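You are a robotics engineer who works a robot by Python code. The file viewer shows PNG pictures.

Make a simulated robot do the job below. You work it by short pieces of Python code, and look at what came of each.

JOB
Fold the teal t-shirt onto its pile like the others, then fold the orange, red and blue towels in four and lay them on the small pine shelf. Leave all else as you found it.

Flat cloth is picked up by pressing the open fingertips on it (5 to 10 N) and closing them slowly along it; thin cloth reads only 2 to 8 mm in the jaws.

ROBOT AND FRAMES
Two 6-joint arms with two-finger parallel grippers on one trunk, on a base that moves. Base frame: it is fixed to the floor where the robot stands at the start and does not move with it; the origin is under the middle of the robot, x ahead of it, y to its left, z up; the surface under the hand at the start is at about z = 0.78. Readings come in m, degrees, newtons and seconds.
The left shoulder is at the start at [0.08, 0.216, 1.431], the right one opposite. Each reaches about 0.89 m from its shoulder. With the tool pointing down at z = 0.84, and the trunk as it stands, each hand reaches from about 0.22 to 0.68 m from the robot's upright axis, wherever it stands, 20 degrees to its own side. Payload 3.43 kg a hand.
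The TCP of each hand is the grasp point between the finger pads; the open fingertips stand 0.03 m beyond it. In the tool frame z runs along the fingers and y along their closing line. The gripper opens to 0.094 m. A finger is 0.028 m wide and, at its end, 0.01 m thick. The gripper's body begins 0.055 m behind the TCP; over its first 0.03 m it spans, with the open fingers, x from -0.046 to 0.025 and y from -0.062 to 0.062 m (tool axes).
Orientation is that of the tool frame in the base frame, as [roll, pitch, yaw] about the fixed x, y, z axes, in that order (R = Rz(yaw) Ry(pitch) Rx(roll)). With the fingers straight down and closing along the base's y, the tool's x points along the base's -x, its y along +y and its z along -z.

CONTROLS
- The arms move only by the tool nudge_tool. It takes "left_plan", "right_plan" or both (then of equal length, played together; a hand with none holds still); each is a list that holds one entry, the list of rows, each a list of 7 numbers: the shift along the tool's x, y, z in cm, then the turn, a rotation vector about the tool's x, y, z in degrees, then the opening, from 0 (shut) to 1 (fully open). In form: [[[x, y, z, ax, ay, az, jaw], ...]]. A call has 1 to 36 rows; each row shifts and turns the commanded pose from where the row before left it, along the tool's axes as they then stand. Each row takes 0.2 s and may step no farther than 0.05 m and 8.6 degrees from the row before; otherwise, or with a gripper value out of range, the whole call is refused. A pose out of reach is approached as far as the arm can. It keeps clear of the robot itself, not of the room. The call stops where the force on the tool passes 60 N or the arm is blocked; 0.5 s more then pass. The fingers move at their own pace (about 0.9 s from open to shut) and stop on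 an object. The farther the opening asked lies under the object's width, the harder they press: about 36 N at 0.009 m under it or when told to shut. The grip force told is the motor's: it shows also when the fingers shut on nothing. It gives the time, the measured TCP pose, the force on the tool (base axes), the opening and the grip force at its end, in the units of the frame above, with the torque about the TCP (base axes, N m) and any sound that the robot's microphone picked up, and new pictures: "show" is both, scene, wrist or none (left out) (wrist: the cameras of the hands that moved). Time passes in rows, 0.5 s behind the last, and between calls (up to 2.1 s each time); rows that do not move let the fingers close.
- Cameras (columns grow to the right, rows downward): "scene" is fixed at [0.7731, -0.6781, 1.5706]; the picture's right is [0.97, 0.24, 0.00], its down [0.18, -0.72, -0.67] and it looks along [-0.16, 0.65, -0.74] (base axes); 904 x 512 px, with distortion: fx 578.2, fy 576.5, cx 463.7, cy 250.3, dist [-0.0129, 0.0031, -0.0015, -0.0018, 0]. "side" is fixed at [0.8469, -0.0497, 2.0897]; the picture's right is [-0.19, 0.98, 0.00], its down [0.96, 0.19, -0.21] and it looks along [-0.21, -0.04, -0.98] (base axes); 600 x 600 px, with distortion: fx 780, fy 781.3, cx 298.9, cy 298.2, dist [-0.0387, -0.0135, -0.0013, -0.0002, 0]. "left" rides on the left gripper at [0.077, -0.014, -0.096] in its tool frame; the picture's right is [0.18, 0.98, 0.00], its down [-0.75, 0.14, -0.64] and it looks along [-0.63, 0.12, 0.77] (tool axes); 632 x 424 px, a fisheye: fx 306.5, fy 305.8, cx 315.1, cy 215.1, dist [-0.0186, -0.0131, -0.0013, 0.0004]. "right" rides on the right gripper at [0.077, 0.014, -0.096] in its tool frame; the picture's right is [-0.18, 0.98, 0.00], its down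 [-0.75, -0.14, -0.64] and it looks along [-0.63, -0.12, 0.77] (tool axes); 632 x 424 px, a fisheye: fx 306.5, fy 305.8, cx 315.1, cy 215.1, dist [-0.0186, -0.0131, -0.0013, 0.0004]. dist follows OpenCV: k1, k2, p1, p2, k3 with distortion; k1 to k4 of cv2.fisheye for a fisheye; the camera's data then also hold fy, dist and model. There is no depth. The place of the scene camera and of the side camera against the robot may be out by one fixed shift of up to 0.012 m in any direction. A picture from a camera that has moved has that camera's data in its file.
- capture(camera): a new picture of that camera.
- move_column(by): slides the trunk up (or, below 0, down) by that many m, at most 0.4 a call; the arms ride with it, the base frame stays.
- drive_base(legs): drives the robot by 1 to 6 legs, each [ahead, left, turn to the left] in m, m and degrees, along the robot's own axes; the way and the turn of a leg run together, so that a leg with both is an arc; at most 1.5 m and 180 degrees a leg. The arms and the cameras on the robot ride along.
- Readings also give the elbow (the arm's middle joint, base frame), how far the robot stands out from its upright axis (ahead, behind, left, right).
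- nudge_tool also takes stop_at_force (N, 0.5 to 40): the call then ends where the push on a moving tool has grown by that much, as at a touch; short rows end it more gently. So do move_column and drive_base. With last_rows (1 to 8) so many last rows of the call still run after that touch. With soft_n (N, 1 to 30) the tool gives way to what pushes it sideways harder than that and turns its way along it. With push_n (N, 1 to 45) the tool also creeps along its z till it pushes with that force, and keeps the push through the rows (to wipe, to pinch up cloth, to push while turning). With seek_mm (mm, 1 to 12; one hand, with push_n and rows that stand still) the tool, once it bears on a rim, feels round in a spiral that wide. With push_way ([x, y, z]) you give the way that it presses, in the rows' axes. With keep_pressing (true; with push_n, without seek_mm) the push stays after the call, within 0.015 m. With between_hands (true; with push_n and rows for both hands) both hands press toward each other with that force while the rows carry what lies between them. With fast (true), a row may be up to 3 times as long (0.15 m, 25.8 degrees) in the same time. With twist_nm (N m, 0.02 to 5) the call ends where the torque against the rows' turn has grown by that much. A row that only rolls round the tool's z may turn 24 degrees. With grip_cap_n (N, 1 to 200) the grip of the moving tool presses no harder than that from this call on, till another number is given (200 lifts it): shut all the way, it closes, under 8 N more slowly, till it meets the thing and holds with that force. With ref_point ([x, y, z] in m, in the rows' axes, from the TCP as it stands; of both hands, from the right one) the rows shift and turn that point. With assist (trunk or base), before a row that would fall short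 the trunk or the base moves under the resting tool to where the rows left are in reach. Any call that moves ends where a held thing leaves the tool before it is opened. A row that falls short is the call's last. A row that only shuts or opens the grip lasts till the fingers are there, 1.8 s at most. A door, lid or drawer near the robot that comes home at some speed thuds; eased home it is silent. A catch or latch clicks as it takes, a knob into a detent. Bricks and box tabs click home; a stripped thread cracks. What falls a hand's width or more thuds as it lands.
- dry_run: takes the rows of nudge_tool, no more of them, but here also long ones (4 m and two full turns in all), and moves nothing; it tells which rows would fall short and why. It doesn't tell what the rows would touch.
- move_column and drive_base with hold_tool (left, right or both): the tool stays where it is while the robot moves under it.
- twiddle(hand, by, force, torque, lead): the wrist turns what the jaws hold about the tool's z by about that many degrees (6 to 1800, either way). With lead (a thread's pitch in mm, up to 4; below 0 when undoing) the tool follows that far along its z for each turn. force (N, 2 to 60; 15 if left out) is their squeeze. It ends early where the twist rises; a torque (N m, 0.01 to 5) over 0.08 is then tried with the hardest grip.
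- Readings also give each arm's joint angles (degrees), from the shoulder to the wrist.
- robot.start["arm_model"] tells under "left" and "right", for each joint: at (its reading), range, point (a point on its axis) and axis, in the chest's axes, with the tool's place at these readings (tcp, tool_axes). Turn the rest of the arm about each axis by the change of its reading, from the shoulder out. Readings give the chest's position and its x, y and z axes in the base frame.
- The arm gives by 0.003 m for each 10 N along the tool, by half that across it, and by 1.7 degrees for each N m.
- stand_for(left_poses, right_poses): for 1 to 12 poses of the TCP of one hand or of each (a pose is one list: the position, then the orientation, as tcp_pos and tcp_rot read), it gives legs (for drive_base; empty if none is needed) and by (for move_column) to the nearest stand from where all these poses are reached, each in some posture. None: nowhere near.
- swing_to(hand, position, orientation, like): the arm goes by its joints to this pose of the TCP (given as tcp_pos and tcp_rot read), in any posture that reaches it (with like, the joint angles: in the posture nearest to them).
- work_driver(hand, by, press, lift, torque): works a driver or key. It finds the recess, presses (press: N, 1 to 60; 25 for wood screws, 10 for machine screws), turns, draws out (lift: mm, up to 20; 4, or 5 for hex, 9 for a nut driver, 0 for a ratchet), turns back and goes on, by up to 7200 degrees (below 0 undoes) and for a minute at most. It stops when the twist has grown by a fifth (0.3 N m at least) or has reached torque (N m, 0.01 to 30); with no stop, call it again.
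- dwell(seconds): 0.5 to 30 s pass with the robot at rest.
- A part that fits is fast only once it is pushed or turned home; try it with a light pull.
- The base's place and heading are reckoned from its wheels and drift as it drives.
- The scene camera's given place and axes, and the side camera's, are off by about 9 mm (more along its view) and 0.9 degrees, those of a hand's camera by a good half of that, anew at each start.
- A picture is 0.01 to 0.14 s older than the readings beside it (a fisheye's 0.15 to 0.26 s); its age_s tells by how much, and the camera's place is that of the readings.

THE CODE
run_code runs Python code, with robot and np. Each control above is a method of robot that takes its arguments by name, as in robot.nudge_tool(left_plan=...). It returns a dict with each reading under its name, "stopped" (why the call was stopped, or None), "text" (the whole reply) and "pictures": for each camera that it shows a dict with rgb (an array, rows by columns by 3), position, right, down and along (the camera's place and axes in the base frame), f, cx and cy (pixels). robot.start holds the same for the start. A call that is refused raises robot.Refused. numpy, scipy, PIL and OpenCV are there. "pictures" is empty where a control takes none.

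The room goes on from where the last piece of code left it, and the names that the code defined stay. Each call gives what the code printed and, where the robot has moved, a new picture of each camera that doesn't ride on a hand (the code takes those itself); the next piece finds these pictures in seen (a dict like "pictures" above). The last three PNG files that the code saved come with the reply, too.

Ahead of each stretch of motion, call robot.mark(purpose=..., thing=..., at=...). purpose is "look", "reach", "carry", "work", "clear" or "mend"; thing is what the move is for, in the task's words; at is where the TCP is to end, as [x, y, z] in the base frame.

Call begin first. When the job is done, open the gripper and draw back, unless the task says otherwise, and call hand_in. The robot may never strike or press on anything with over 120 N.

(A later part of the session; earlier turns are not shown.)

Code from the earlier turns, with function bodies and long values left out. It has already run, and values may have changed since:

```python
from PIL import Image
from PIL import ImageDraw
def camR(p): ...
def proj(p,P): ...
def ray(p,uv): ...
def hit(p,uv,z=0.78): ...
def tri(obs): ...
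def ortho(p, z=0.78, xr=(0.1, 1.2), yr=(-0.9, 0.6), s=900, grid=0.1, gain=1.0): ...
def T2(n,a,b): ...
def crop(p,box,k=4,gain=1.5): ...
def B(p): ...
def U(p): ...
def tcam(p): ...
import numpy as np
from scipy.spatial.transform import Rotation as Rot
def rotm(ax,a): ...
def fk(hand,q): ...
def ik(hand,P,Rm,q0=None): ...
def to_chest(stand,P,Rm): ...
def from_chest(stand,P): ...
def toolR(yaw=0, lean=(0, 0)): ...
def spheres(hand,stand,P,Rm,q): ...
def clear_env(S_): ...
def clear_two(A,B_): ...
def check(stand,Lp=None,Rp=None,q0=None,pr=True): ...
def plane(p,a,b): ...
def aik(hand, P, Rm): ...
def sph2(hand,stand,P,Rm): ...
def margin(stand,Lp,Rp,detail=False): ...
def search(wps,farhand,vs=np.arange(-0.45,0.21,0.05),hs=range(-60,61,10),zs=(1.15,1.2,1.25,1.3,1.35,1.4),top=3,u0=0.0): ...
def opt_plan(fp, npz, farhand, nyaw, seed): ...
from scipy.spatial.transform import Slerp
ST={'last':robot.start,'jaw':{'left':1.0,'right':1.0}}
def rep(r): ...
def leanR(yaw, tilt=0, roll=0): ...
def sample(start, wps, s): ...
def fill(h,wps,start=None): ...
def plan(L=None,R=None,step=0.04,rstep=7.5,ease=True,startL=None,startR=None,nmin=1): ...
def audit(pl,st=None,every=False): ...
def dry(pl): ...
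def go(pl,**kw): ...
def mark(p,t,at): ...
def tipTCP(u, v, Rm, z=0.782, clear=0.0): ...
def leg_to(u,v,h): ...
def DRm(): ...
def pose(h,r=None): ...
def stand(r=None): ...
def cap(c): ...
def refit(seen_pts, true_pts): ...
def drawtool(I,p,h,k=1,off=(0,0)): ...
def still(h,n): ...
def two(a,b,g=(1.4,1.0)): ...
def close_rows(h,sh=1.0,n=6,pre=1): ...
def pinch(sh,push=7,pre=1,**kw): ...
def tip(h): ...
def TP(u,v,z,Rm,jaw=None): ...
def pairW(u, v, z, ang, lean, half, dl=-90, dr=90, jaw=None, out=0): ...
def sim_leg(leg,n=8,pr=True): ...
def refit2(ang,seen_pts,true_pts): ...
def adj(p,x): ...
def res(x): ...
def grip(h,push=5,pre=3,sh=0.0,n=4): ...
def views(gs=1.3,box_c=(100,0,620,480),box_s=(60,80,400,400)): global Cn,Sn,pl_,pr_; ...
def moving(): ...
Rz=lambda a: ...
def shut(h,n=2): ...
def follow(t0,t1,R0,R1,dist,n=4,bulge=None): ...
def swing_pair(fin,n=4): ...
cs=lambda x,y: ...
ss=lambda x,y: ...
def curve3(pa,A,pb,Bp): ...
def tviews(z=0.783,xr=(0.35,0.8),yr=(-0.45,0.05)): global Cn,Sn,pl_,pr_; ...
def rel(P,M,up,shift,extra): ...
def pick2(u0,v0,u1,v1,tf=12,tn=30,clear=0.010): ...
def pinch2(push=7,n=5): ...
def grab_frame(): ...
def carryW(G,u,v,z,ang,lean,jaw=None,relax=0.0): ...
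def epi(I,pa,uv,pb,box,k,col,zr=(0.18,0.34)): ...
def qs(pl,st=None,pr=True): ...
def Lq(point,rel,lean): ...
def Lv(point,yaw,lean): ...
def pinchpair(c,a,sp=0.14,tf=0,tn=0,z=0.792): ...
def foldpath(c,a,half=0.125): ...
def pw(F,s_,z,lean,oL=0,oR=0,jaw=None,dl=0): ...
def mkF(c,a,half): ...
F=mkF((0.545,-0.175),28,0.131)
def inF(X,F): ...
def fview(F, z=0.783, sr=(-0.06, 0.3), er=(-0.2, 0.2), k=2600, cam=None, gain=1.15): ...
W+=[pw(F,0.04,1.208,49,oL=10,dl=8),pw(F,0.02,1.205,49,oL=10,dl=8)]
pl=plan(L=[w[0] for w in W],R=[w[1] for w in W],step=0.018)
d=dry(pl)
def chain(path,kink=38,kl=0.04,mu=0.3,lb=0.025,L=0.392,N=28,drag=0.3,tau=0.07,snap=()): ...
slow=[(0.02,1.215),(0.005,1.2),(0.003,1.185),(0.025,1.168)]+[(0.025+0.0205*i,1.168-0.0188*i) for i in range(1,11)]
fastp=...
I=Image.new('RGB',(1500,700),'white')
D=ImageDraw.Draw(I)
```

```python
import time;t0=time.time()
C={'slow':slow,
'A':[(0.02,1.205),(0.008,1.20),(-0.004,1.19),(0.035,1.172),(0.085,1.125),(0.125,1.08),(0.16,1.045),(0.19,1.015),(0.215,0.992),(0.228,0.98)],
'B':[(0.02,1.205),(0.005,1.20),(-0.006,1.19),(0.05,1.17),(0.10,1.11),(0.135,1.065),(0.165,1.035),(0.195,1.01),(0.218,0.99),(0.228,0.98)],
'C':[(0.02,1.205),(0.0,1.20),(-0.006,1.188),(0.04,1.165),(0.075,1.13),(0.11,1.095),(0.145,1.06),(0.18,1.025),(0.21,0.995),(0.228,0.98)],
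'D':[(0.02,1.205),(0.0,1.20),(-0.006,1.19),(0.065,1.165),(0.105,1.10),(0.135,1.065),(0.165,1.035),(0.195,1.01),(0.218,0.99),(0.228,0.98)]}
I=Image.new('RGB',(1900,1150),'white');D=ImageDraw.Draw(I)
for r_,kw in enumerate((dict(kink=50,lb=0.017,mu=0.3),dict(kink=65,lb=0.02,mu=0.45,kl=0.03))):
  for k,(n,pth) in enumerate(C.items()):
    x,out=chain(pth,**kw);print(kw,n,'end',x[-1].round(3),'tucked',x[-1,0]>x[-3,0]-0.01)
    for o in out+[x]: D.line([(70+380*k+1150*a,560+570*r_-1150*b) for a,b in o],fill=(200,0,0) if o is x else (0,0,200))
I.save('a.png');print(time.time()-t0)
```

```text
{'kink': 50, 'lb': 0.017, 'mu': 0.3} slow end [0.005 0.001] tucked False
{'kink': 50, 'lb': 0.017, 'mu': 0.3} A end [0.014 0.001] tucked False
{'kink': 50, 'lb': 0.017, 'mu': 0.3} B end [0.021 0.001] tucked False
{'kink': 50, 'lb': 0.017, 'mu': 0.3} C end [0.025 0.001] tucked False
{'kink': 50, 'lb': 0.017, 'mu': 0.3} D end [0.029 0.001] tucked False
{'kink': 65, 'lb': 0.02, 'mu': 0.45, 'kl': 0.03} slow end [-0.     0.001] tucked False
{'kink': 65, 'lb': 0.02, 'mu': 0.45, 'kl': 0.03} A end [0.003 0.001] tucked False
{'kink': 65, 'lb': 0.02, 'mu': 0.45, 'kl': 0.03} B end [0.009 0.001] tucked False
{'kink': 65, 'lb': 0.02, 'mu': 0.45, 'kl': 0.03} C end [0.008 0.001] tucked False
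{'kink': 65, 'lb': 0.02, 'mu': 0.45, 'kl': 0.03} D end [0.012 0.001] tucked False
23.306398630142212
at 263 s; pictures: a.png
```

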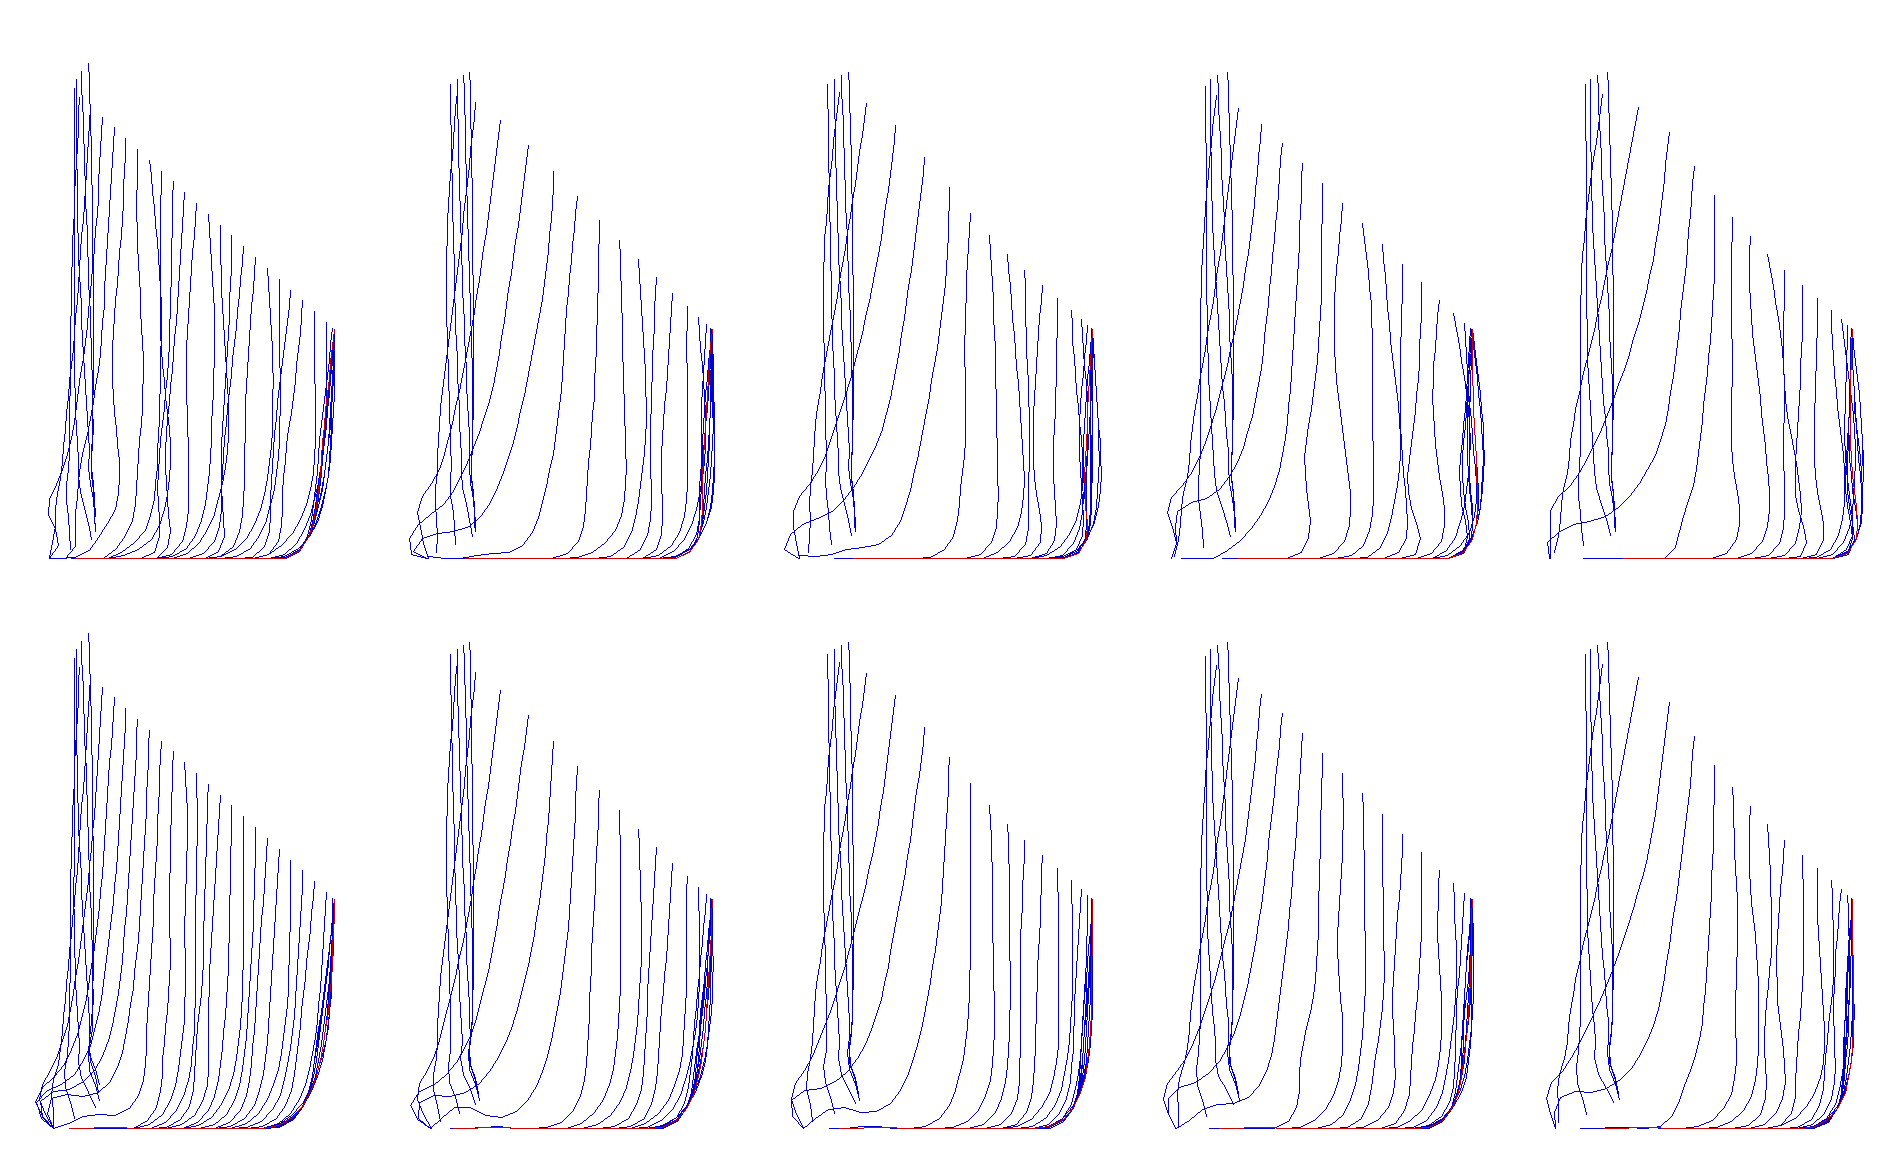

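```python
def chainB(P,kink,mu,lb,tau,drag,dz,kl=0.042,L=0.392,N=20):
    # P: (B,rows,2)
    Bn=len(P);ds=L/N;g=9.81;Bq=(g*lb**3)[:,None];dt=4e-4
    rest=np.zeros((Bn,N-1));j=N-1-int(round(kl/ds));rest[:,j-1:j+1]=np.radians(kink)[:,None]/2
    P=P.copy();P[...,1]+=dz[:,None]-0.78
    x=np.stack([np.repeat(P[:,0,0:1],N+1,1),P[:,0,1:2]-ds*np.arange(N+1)],-1);v=np.zeros_like(x);top=x[:,0].copy();R_=P.shape[1]-1
    ang=np.full(Bn,np.nan);worst=np.full(Bn,-180.)
    for i in range(int((0.2*R_+1.1)/dt)):
        t=i*dt-0.6;f_=np.clip(t/0.2,0,R_-1e-6);k=int(f_);aim=P[:,k]*(1-f_+k)+P[:,k+1]*(f_-k);top+=(aim-top)*dt/tau[:,None]
        e=np.diff(x,axis=1);l=np.hypot(e[...,0],e[...,1]);u=e/l[...,None];n=np.stack([-u[...,1],u[...,0]],-1);de=np.diff(v,axis=1)
        f=(1.5e4*(l-ds)+3*(de*u).sum(-1))[...,None]*u
        th=np.arctan2(u[:,:-1,0]*u[:,1:,1]-u[:,:-1,1]*u[:,1:,0],(u[:,:-1]*u[:,1:]).sum(-1));om=(de*n).sum(-1)/l
        m=np.zeros((Bn,N+1));m[:,1:-1]=Bq/ds*((th-rest)+0.015*np.diff(om,axis=1));f+=((m[:,:-1]-m[:,1:])/l)[...,None]*n
        a=np.zeros_like(x);a[:,:-1]+=f;a[:,1:]-=f;a=a/ds-[0,g]-(drag[:,None,None]+(8 if t<-0.05 else 0))*v
        v+=a*dt;c=(x[...,1]+v[...,1]*dt<0.001);dv=np.where(c,(0.001-x[...,1])/dt-v[...,1],0);v[...,1]+=dv;v[...,0]-=np.clip(v[...,0],-mu[:,None]*dv,mu[:,None]*dv)
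        x+=v*dt;x[:,0]=top;v[:,0]=(aim-top)/tau[:,None]
        d=x[:,-1]-x[:,-3];an=np.degrees(np.arctan2(d[:,0],-d[:,1]));hit_=c[:,-1]&np.isnan(ang);ang[hit_]=an[hit_];worst=np.where(np.isnan(ang),worst,np.maximum(worst,an))
    return ang,worst,x[:,-1,0]
rng=np.random.default_rng(1);cands=[]
for i in range(90):
    z2=rng.uniform(1.195,1.225);s3=rng.uniform(0.03,0.10);z3=z2-rng.uniform(-0.005,0.04);s4=s3+rng.uniform(0.02,0.09);z4=min(z3,1.17)-rng.uniform(0.02,0.10)
    s5=s4+(0.235-s4)*0.45;z5=z4+(0.98-z4)*rng.uniform(0.5,0.8)
    cands.append([(0.02,1.205),(0.002,(1.205+z2)/2),(-0.006,z2),(s3,z3),(s4,z4),(s5,z5),((s5+0.235)/2+0.01,(z5+0.98)/2-0.004),(0.235,0.98)])
cands.append([(0.02,1.205),(0.0,1.194),(0.01,1.178),(0.028,1.167),(0.05,1.148),(0.07,1.13),(0.09,1.112),(0.11,1.095)])
var=[(45,0.3,0.02,0.07,0.3,0.0),(45,0.3,0.02,0.13,0.3,0.004),(45,0.4,0.025,0.1,1.2,-0.004)]
Pn=np.repeat(np.array(cands),3,0);V=np.tile(np.array(var),(len(cands),1));t0=time.time()
ang,worst,hem=[a.reshape(-1,3) for a in chainB(Pn,*V.T)];print(time.time()-t0)
print('slow',ang[-1].round(),worst[-1].round())
for i in np.argsort(worst.max(1)+300*np.maximum(0,hem.max(1)-0.04))[:10]: print(np.round(cands[i][2:6],3).tolist(),ang[i].round(),worst[i].round(),hem[i].round(3))
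```

```text
5.952947378158569
slow [-16.  -5.   9.] [-15.  -5.  75.]
[[-0.006, 1.212], [0.095, 1.217], [0.126, 1.092], [0.175, 1.023]] [-59. -42. -33.] [-59. -42. -33.] [0.041 0.045 0.01 ]
[[-0.006, 1.214], [0.079, 1.195], [0.12, 1.118], [0.172, 1.01]] [-51. -35. -29.] [-51. -35. -29.] [0.041 0.036 0.007]
[[-0.006, 1.222], [0.081, 1.208], [0.135, 1.112], [0.18, 1.012]] [-53. -36. -32.] [-53. -36. -32.] [0.047 0.052 0.014]
[[-0.006, 1.219], [0.077, 1.205], [0.099, 1.137], [0.16, 1.023]] [-46. -32. -30.] [-46. -32. -30.] [0.047 0.038 0.011]
[[-0.006, 1.223], [0.074, 1.223], [0.101, 1.113], [0.162, 1.043]] [-48. -33. -28.] [-48. -33. -28.] [0.029 0.033 0.003]
[[-0.006, 1.222], [0.093, 1.186], [0.12, 1.12], [0.172, 1.031]] [-59. -41. -38.] [-59. -41. -38.] [0.076 0.063 0.03 ]
[[-0.006, 1.224], [0.081, 1.204], [0.12, 1.137], [0.172, 1.013]] [-46. -32. -31.] [-46. -32. -31.] [0.056 0.048 0.02 ]
[[-0.006, 1.215], [0.079, 1.213], [0.1, 1.145], [0.161, 1.015]] [-43. -30. -29.] [-43. -30. -29.] [0.05  0.041 0.017]
[[-0.006, 1.206], [0.083, 1.21], [0.135, 1.12], [0.18, 1.03]] [-50. -35. -32.] [-50. -35. -32.] [0.06  0.068 0.026]
[[-0.006, 1.22], [0.092, 1.195], [0.129, 1.089], [0.177, 1.027]] [-57. -41. -26.] [-57. -41. -26.] [0.045 0.049 0.015]
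at 263 s; pictures: none, as the robot has not moved
```

```python
def rowplan(W):
    out={}
    for j,h in enumerate(('left','right')):
        P,M=pose(h);Ps=[P];Ms=[M];rows=[]
        for w in W:
            P2,M2=w[j][:2];jaw=ST['jaw'][h] if w[j][2] is None else w[j][2]/0.094
            rows.append([float(x) for x in np.r_[M.T@(P2-P)*100,np.degrees(Rot.from_matrix(M.T@M2).as_rotvec()),jaw]]);P,M=P2,M2;Ps.append(P);Ms.append(M)
        out[h]=dict(rows=rows,P=np.array(Ps),M=np.array(Ms))
    return out
F['half']=0.139
def laypath(F): return [pw(F,0.003,1.21,49,oL=11,dl=9),pw(F,-0.005,1.215,49,oL=12,dl=9),pw(F,0.088,1.21,47,oL=9,dl=6),pw(F,0.122,1.10,41,oL=5,dl=2),pw(F,0.172,1.025,37,oL=2),pw(F,0.212,0.995,35),pw(F,0.232,0.982,34),pw(F,0.235,0.98,34)]
pl=rowplan(laypath(F));audit(pl);print(np.round(pl['left']['rows'],1));d=dry(pl)
if 'every row' in d['text']:
    mark('work','orange towel',pl['right']['P'][-1]);go(pl,fast=True)
    Cn,Sn,pl_,pr_=cap('scene'),cap('side'),cap('left'),cap('right')
    two(pl_,pr_,(1.2,1.2)).save('c.png');fview(F,cam=Sn).save('a.png');fview(F,cam=Cn).save('b.png')
```

```text
rows 8 tightest [((0.007, 2), 'leftcol'), ((0.027, 8), 'rightreach'), ((0.032, 2), 'leftel'), ((0.044, 2), 'leftj6'), ((0.079, 4), 'rightcol')]
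[[-0.3 -0.6 -1.5 -1.3 -1.  -0.   0. ]
 [-0.1 -0.  -0.9 -0.  -0.8 -0.5  0. ]
 [ 0.8  4.8  8.1  5.1  2.7  0.9  0. ]
 [ 1.5 -6.2  9.3 10.   3.7  1.   0. ]
 [ 0.6 -1.1  8.9  6.   2.8  0.8  0. ]
 [ 0.   1.5  4.8  2.   1.9  0.6  0. ]
 [-0.   0.9  2.2  1.  -0.   0.   0. ]
 [-0.   0.1  0.3  0.   0.   0.   0. ]]
DRY every row is in reach
t=268.0 stop=None stand=[-0.03, -0.151, 0.057, 1.5]
  l uvz=[0.5846, 0.0035, 1.0051] yaw=-62 lean=(31,17) F=[0.2, -0.9, -2.1] w=0.0016 g=36 q=[-15, 15, 0, 85, -23, -74, -46]
  r uvz=[0.7151, -0.2421, 1.0052] yaw=118 lean=(31,18) F=[0.4, 0.9, -1.9] w=0.0019 g=36 q=[-7, 38, 0, 47, 15, -53, -116]
  left joints allow a turn about the tool's z of: [120.0, -210.0]
  right joints allow a turn about the tool's z of: [280.0, -50.0]
at 268 s; pictures: scene, side, c.png, a.png, b.png
```

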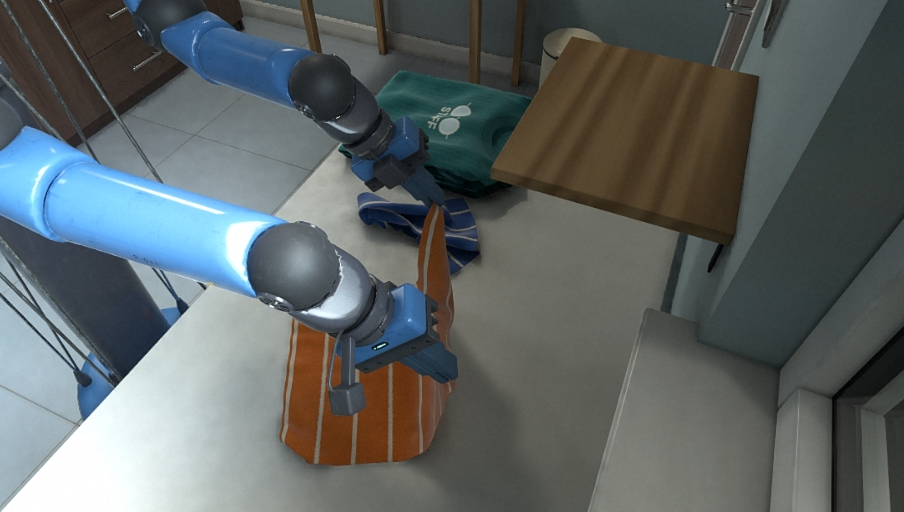

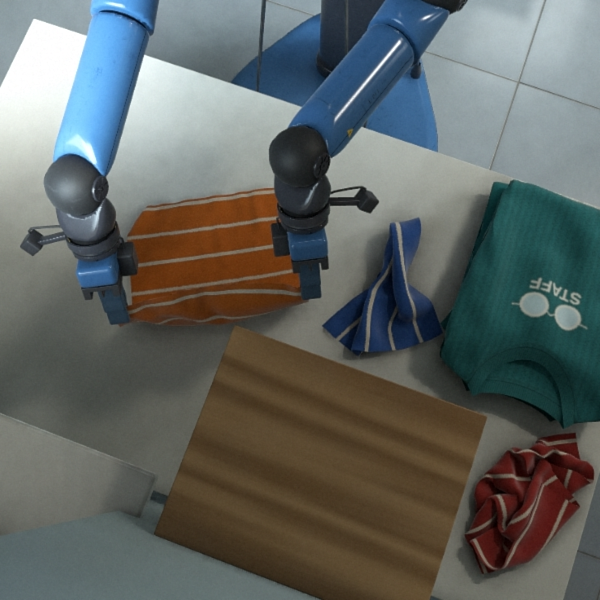

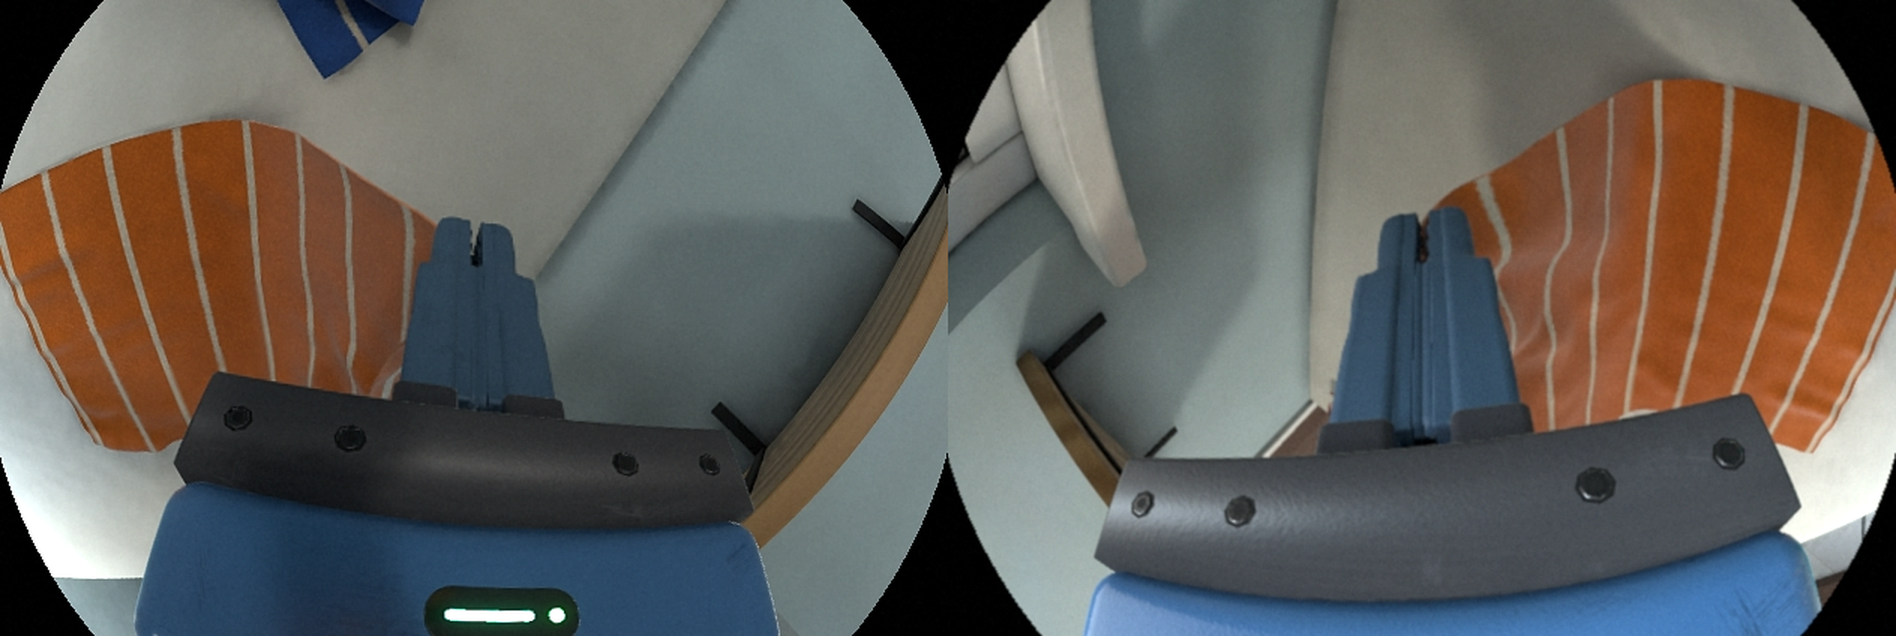

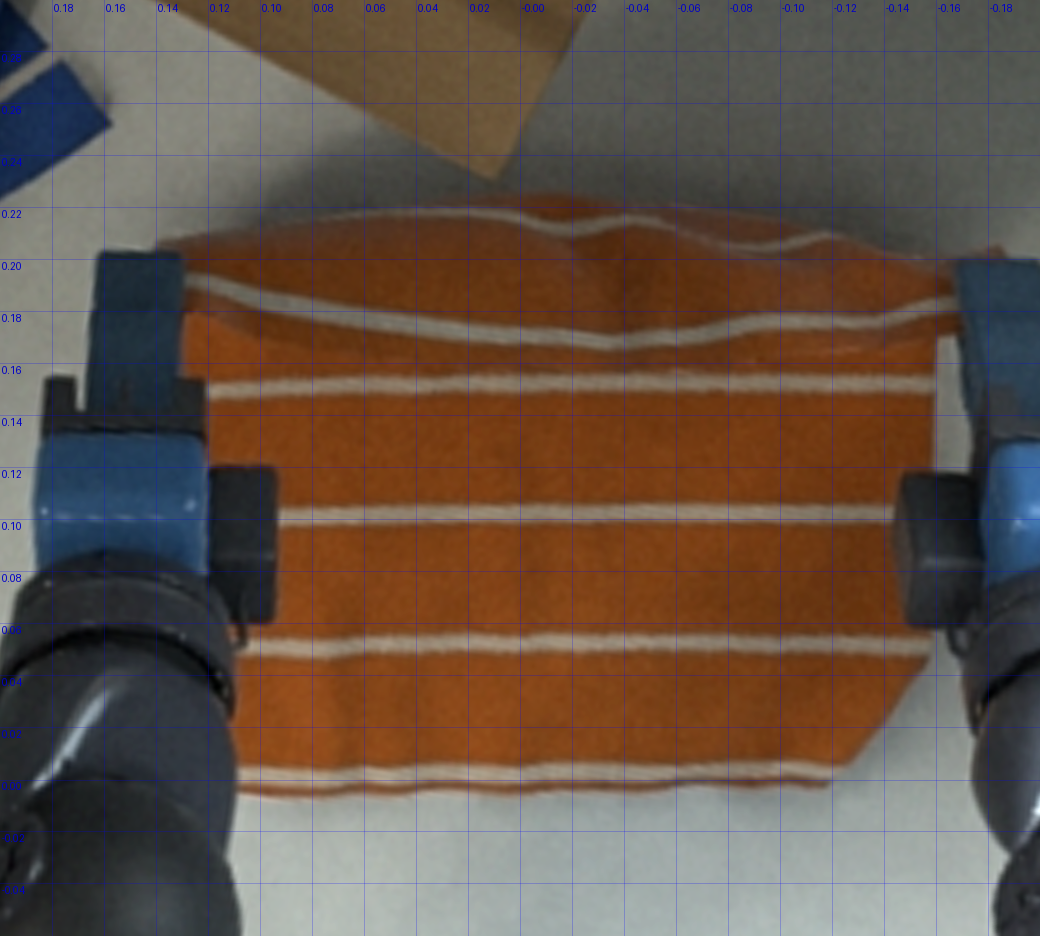

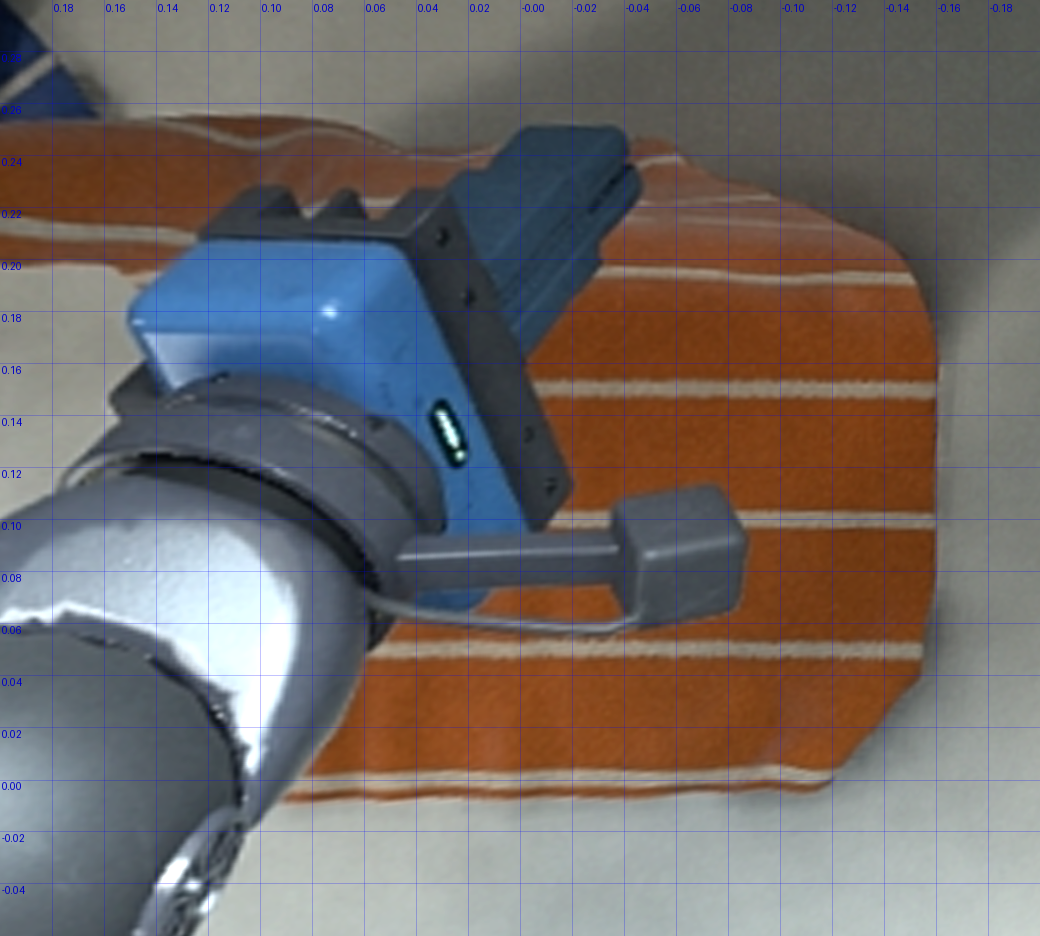

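```python
fview(F,cam=pl_,sr=(-0.05,0.22),gain=1.2).save('a.png');fview(F,cam=pr_,sr=(-0.05,0.22),gain=1.2).save('b.png')
I=crop(Sn,(60,220,360,350),4,1.3);drawtool(I,Sn,'left',4,(60,220));drawtool(I,Sn,'right',4,(60,220));I.save('c.png')
```

```text
at 268 s; pictures: a.png, b.png, c.png
```

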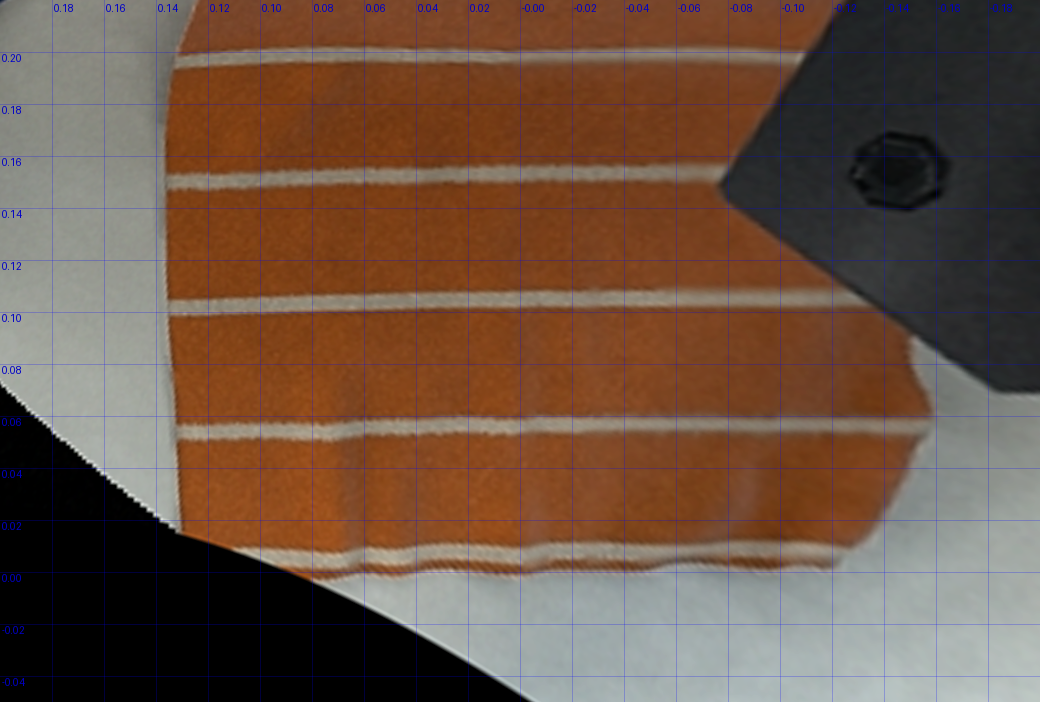

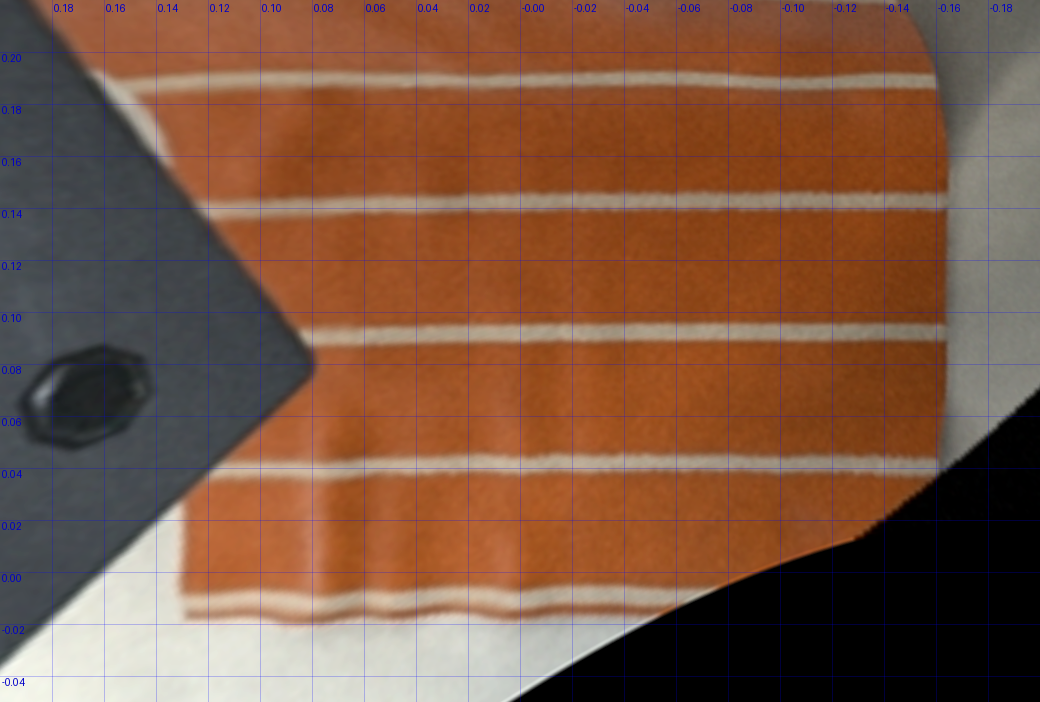

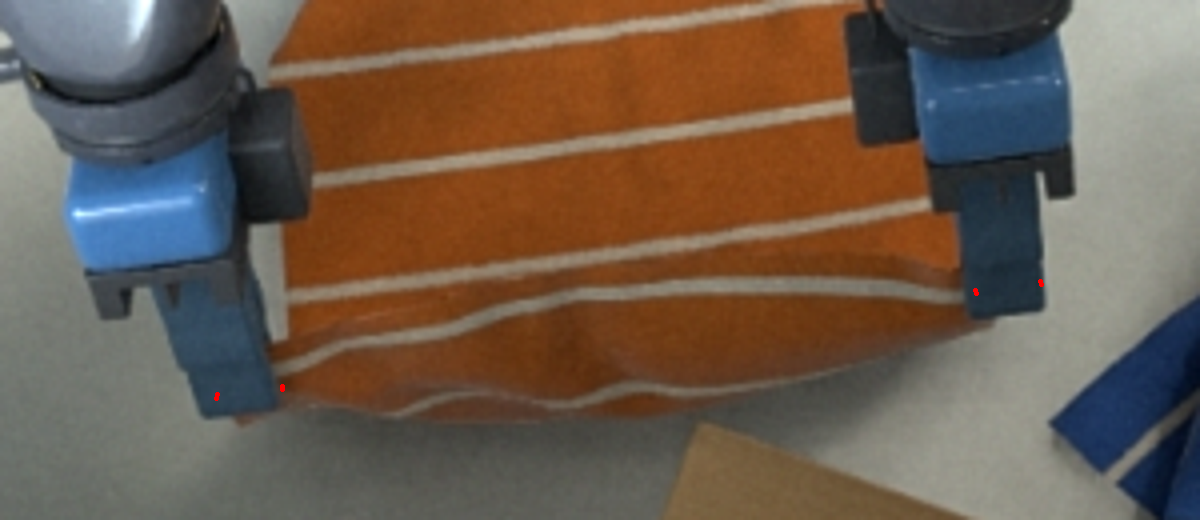

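```python
def FP(F,s_,e,z): return np.r_[F['e0'],0]+Rz(F['a'])@[s_,e,z]
def foldback(F,hem,e_c,half,lean=46):
    G=dict(F);G['off']=e_c*0.5;G['half']=(F['half']+half)/2
    W=[pw(G,hem+0.20,0.962,32)];G['off']=e_c;G['half']=half
    W+=[pw(G,hem+0.112,0.882,38),pw(G,hem+0.022,0.799,lean)]
    return W
def letgo(F,tipsTo,Ms,jaw):
    # open with the lower finger still, slide back, then rise and turn to the given tips
    out={}
    for h,sg in(('left',1),('right',-1)):
        P,M=pose(h);up=sg*M[:,1];b=P+0.009*up;c=b+Rz(F['a'])@[-0.028,0,0.014]
        t=c+0.03*M[:,2];Mm=Slerp([0,1],Rot.from_matrix([M,Ms[h]]))(0.3).as_matrix()
        mid=t*0.8+tipsTo[h]*0.2;mid[2]=t[2]+0.09
        out[h]=[(b,M,0.026),(c,M,0.026),TP(*mid,Mm,jaw),TP(*tipsTo[h],Ms[h],jaw)]
    return out
W=foldback(F,-0.007,-0.011,0.1435)
pl=plan(L=[w[0] for w in W],R=[w[1] for w in W],step=0.028);audit(pl);d=dry(pl)
s=stand()
for tf,tn in((0,0),(6,0),(10,0),(6,5),(10,5)):
    Lp=TP(*FP(F,0.162,-0.0135,0.79),leanR(F['a']+180,-tf));Rp=TP(*FP(F,0.017,-0.0135,0.79),leanR(F['a'],tn))
    print(tf,tn,Lp[1][:,2].round(2),[(cz,margin((s[0],s[1],s[2],cz),Lp[:2],Rp[:2],True)[:2]) for cz in(1.24,1.30,1.35)])
if 'every row' in d['text']:
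    mark('work','orange towel',pl['right']['P'][-1]);go(pl)
    Cn,Sn,pl_,pr_=cap('scene'),cap('side'),cap('left'),cap('right')
    two(pl_,pr_,(1.2,1.2)).save('c.png');fview(F,cam=Sn).save('a.png');fview(F,cam=Cn).save('b.png')
```

```text
rows 12 tightest [((0.022, 12), 'leftcol'), ((0.028, 0), 'rightreach'), ((0.034, 12), 'lefttable'), ((0.034, 12), 'righttable'), ((0.073, 9), 'rightcol')]
DRY every row is in reach
0 0 [ 0.  0. -1.] [(1.24, [(-0.012, 'rightj6'), (0.015, 'two')]), (1.3, [(0.015, 'two'), (0.022, 'leftreach')]), (1.35, [(-0.0, 'leftreach'), (0.02, 'two')])]
6 0 [ 0.09  0.05 -0.99] [(1.24, [(-0.012, 'rightj6'), (0.0, 'two')]), (1.3, [(-0.0, 'two'), (0.028, 'rightj6')]), (1.35, [(0.002, 'two'), (0.013, 'leftreach')])]
10 0 [ 0.15  0.08 -0.98] [(1.24, [(-0.012, 'rightj6'), (-0.01, 'two')]), (1.3, [(-0.01, 'two'), (0.028, 'rightj6')]), (1.35, [(-0.01, 'two'), (0.02, 'leftreach')])]
6 5 [ 0.09  0.05 -0.99] [(1.24, [(0.003, 'rightj6'), (0.015, 'two')]), (1.3, [(0.015, 'two'), (0.036, 'leftreach')]), (1.35, [(0.013, 'leftreach'), (0.017, 'two')])]
10 5 [ 0.15  0.08 -0.98] [(1.24, [(0.003, 'rightj6'), (0.005, 'two')]), (1.3, [(0.005, 'two'), (0.043, 'rightj6')]), (1.35, [(0.006, 'two'), (0.02, 'leftreach')])]
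t=271.1 stop=None stand=[-0.03, -0.151, 0.057, 1.5]
  l uvz=[0.3874, -0.1076, 0.8203] yaw=-62 lean=(42,26) F=[-1.1, -1.6, -1.7] w=0.0016 g=35 q=[-49, 2, 0, 61, -52, -63, 12]
  r uvz=[0.5228, -0.3625, 0.8211] yaw=118 lean=(42,26) F=[0.9, 1.5, -0.3] w=0.0019 g=36 q=[11, 8, 0, 54, 52, -35, -166]
  left joints allow a turn about the tool's z of: [180.0, -160.0]
  right joints allow a turn about the tool's z of: [330.0, 0.0]
at 271 s; pictures: scene, side, c.png, a.png, b.png
```

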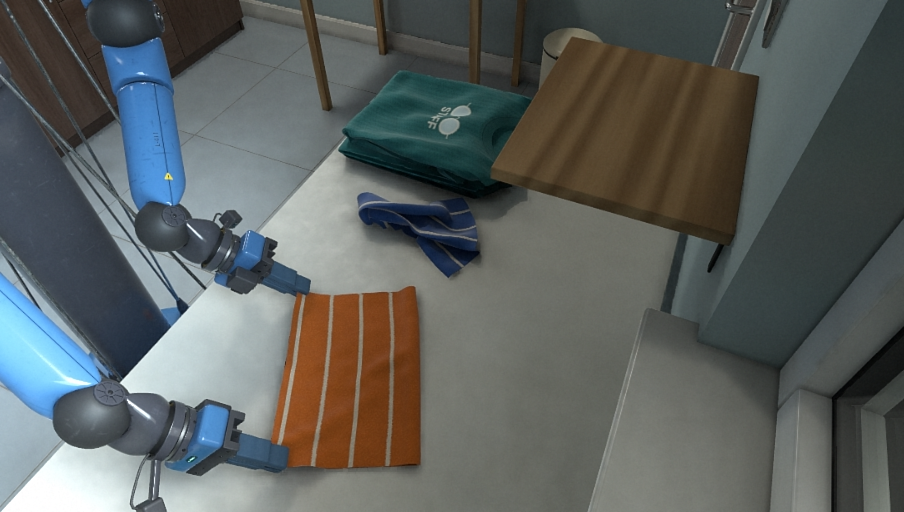

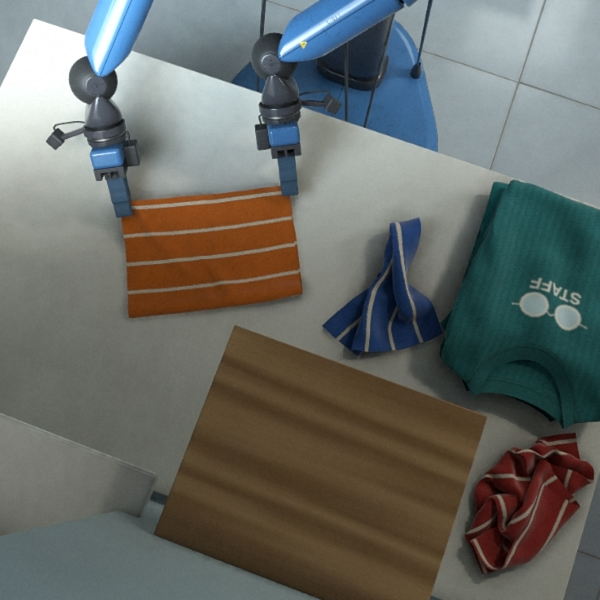

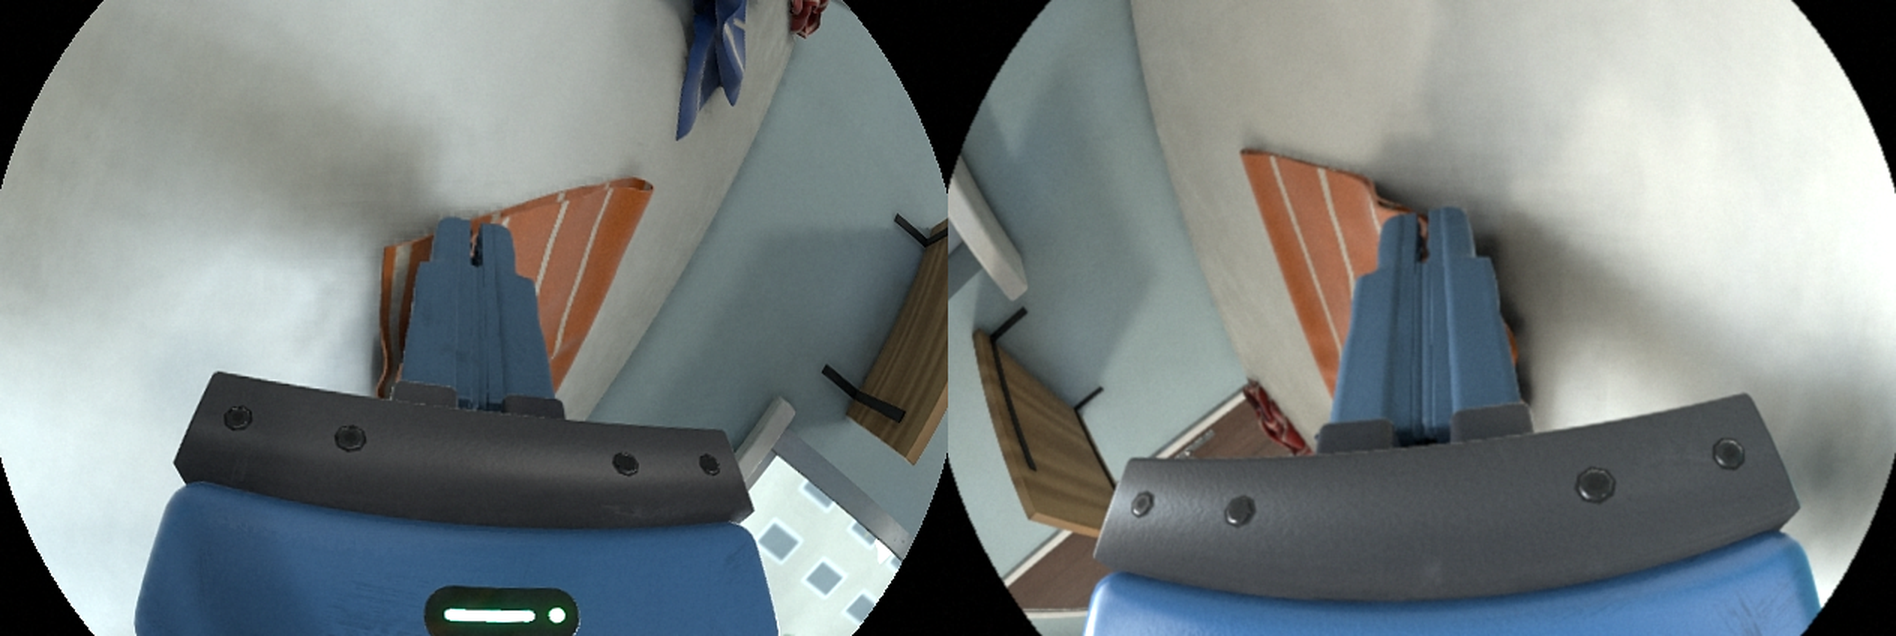

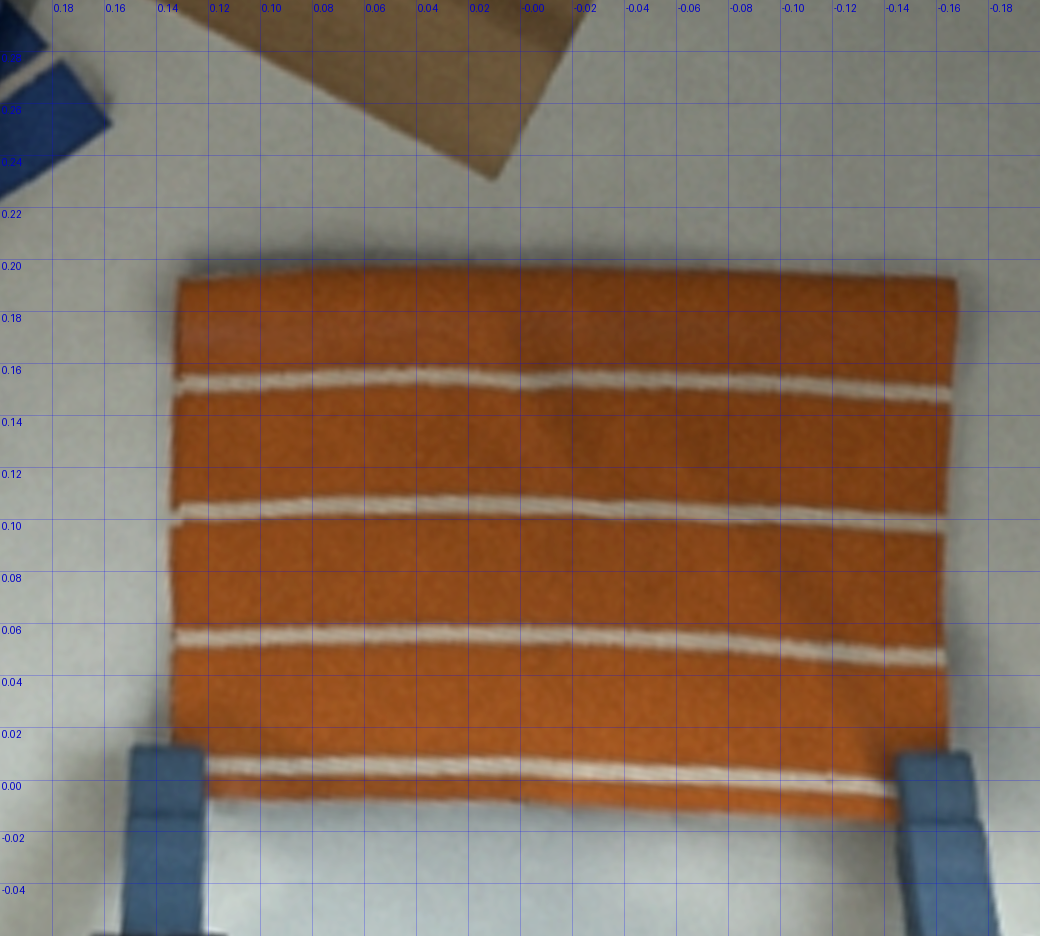

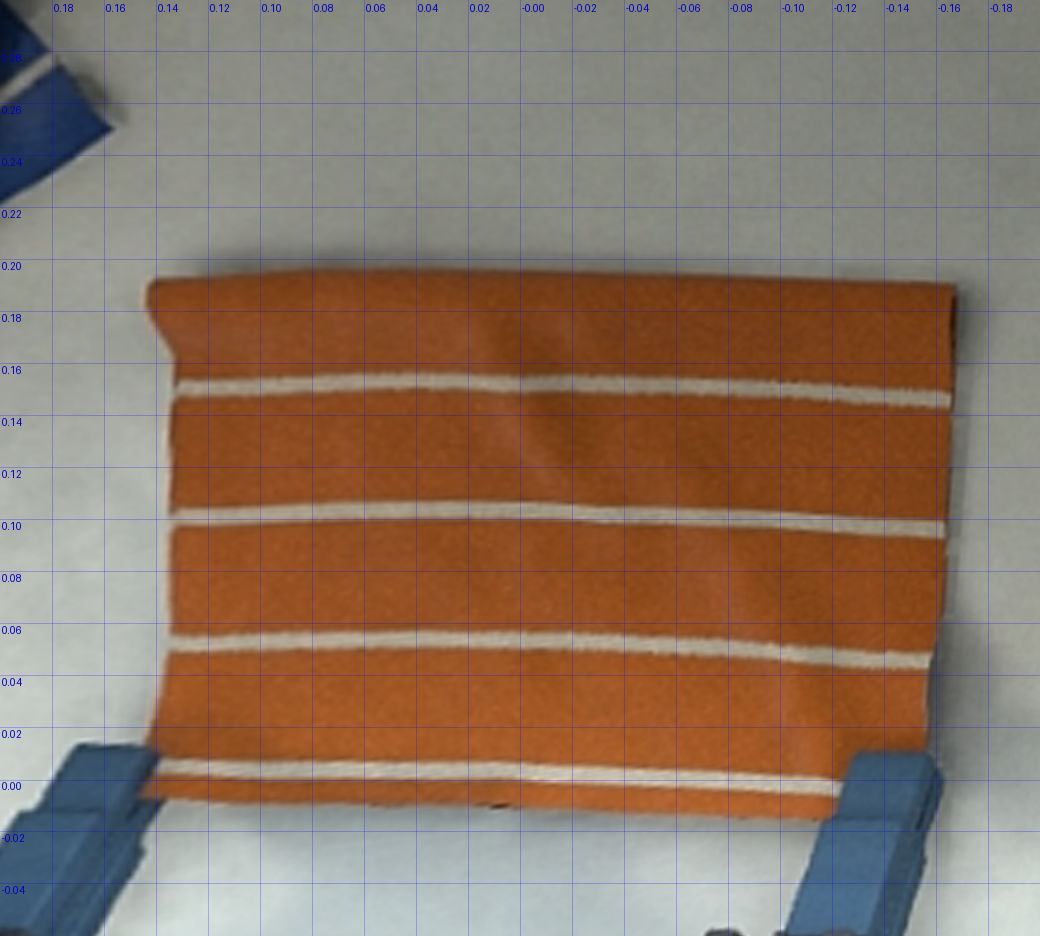

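```python
Ms={'left':leanR(F['a']+180,-4),'right':leanR(F['a'],3)}
def letgo(F,tipsTo,Ms,jaw,ds=(0,0)):
    out={}
    for h,sg,d_ in(('left',1,ds[0]),('right',-1,ds[1])):
        P,M=pose(h);a=P+Rz(F['a'])@[d_,0,0];up=sg*M[:,1];b=a+0.009*up;c=b+Rz(F['a'])@[-0.028,0,0.014]
        t=c+0.03*M[:,2];Mm=Slerp([0,1],Rot.from_matrix([M,Ms[h]]))(0.3).as_matrix()
        mid=t*0.8+tipsTo[h]*0.2;mid[2]=t[2]+0.09
        out[h]=[(a,M,0.0),(b,M,0.026),(c,M,0.026),TP(*mid,Mm,jaw),TP(*tipsTo[h],Ms[h],jaw)]
    return out
def hold_after_open(pl,n=2,thr=0.27):
    k=max(min(i for i,r in enumerate(pl[h]['rows']) if r[6]>=thr) for h in pl)+1
    return k
o=letgo(F,{'left':FP(F,0.162,-0.014,1.035),'right':FP(F,0.016,-0.014,1.035)},Ms,0.066,ds=(0.003,0.007))
# first the small shift and the opening, row by row; then the flowing way up
p1=rowplan([[o['left'][0],o['right'][0]]]+[[(o[h][0][0]*(1-f)+o[h][1][0]*f,o[h][0][1],0.026) for h in('left','right')] for f in(0.0,0.5,1.0,1.0)])
j0=dict(ST['jaw']);ST['jaw']={h:0.026/0.094 for h in j0}
p2=plan(L=o['left'][2:],R=o['right'][2:],startL=o['left'][1][:2],startR=o['right'][1][:2],step=0.04,rstep=8);ST['jaw']=j0
def join(a,b): return {h:dict(rows=a[h]['rows']+b[h]['rows'],P=np.vstack([a[h]['P'],b[h]['P'][1:]]),M=np.concatenate([a[h]['M'],b[h]['M'][1:]])) for h in a}
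pl=join(p1,p2);audit(pl);d=dry(pl)
if 'every row' in d['text']:
    mark('clear','orange towel',pl['right']['P'][-1]);go(pl)
    mark('reach','orange towel',pose('right')[0]-[0,0,0.18]);rep(robot.move_column(by=-0.18))
    Cn,Sn,pl_,pr_=cap('scene'),cap('side'),cap('left'),cap('right')
    two(pl_,pr_,(1.2,1.2)).save('c.png');fview(F,cam=pl_).save('a.png');fview(F,cam=pr_).save('b.png')
```

```text
rows 20 tightest [((0.007, 20), 'rightj6'), ((0.014, 20), 'two'), ((0.018, 7), 'leftcol'), ((0.035, 0), 'lefttable'), ((0.036, 0), 'righttable')]
DRY every row is in reach
t=275.8 stop=None stand=[-0.03, -0.151, 0.057, 1.5]
  l uvz=[0.6054, -0.1599, 1.0646] yaw=-152 lean=(3,2) F=[0.0, 0.4, -0.7] w=0.0668 g=0 q=[-23, 42, 0, 56, -3, -96, -130]
  r uvz=[0.4771, -0.2261, 1.0654] yaw=28 lean=(3,1) F=[1.7, -1.4, -1.3] w=0.0665 g=0 q=[-18, 16, 0, 100, 0, -113, -10]
  left joints allow a turn about the tool's z of: [40.0, -300.0]
  right joints allow a turn about the tool's z of: [180.0, -160.0]
t=278.6 stop=None stand=[-0.031, -0.151, 0.057, 1.321]
  l uvz=[0.6052, -0.1604, 0.885] yaw=-152 lean=(4,2) F=[0.9, 0.0, 1.5] w=0.0668 g=0 q=[-23, 42, 0, 56, -3, -96, -130]
  r uvz=[0.4764, -0.2272, 0.8864] yaw=28 lean=(3,1) F=[0.9, 0.9, 0.0] w=0.0665 g=0 q=[-18, 16, 0, 100, 0, -113, -10]
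at 279 s; pictures: scene, side, c.png, a.png, b.png
```

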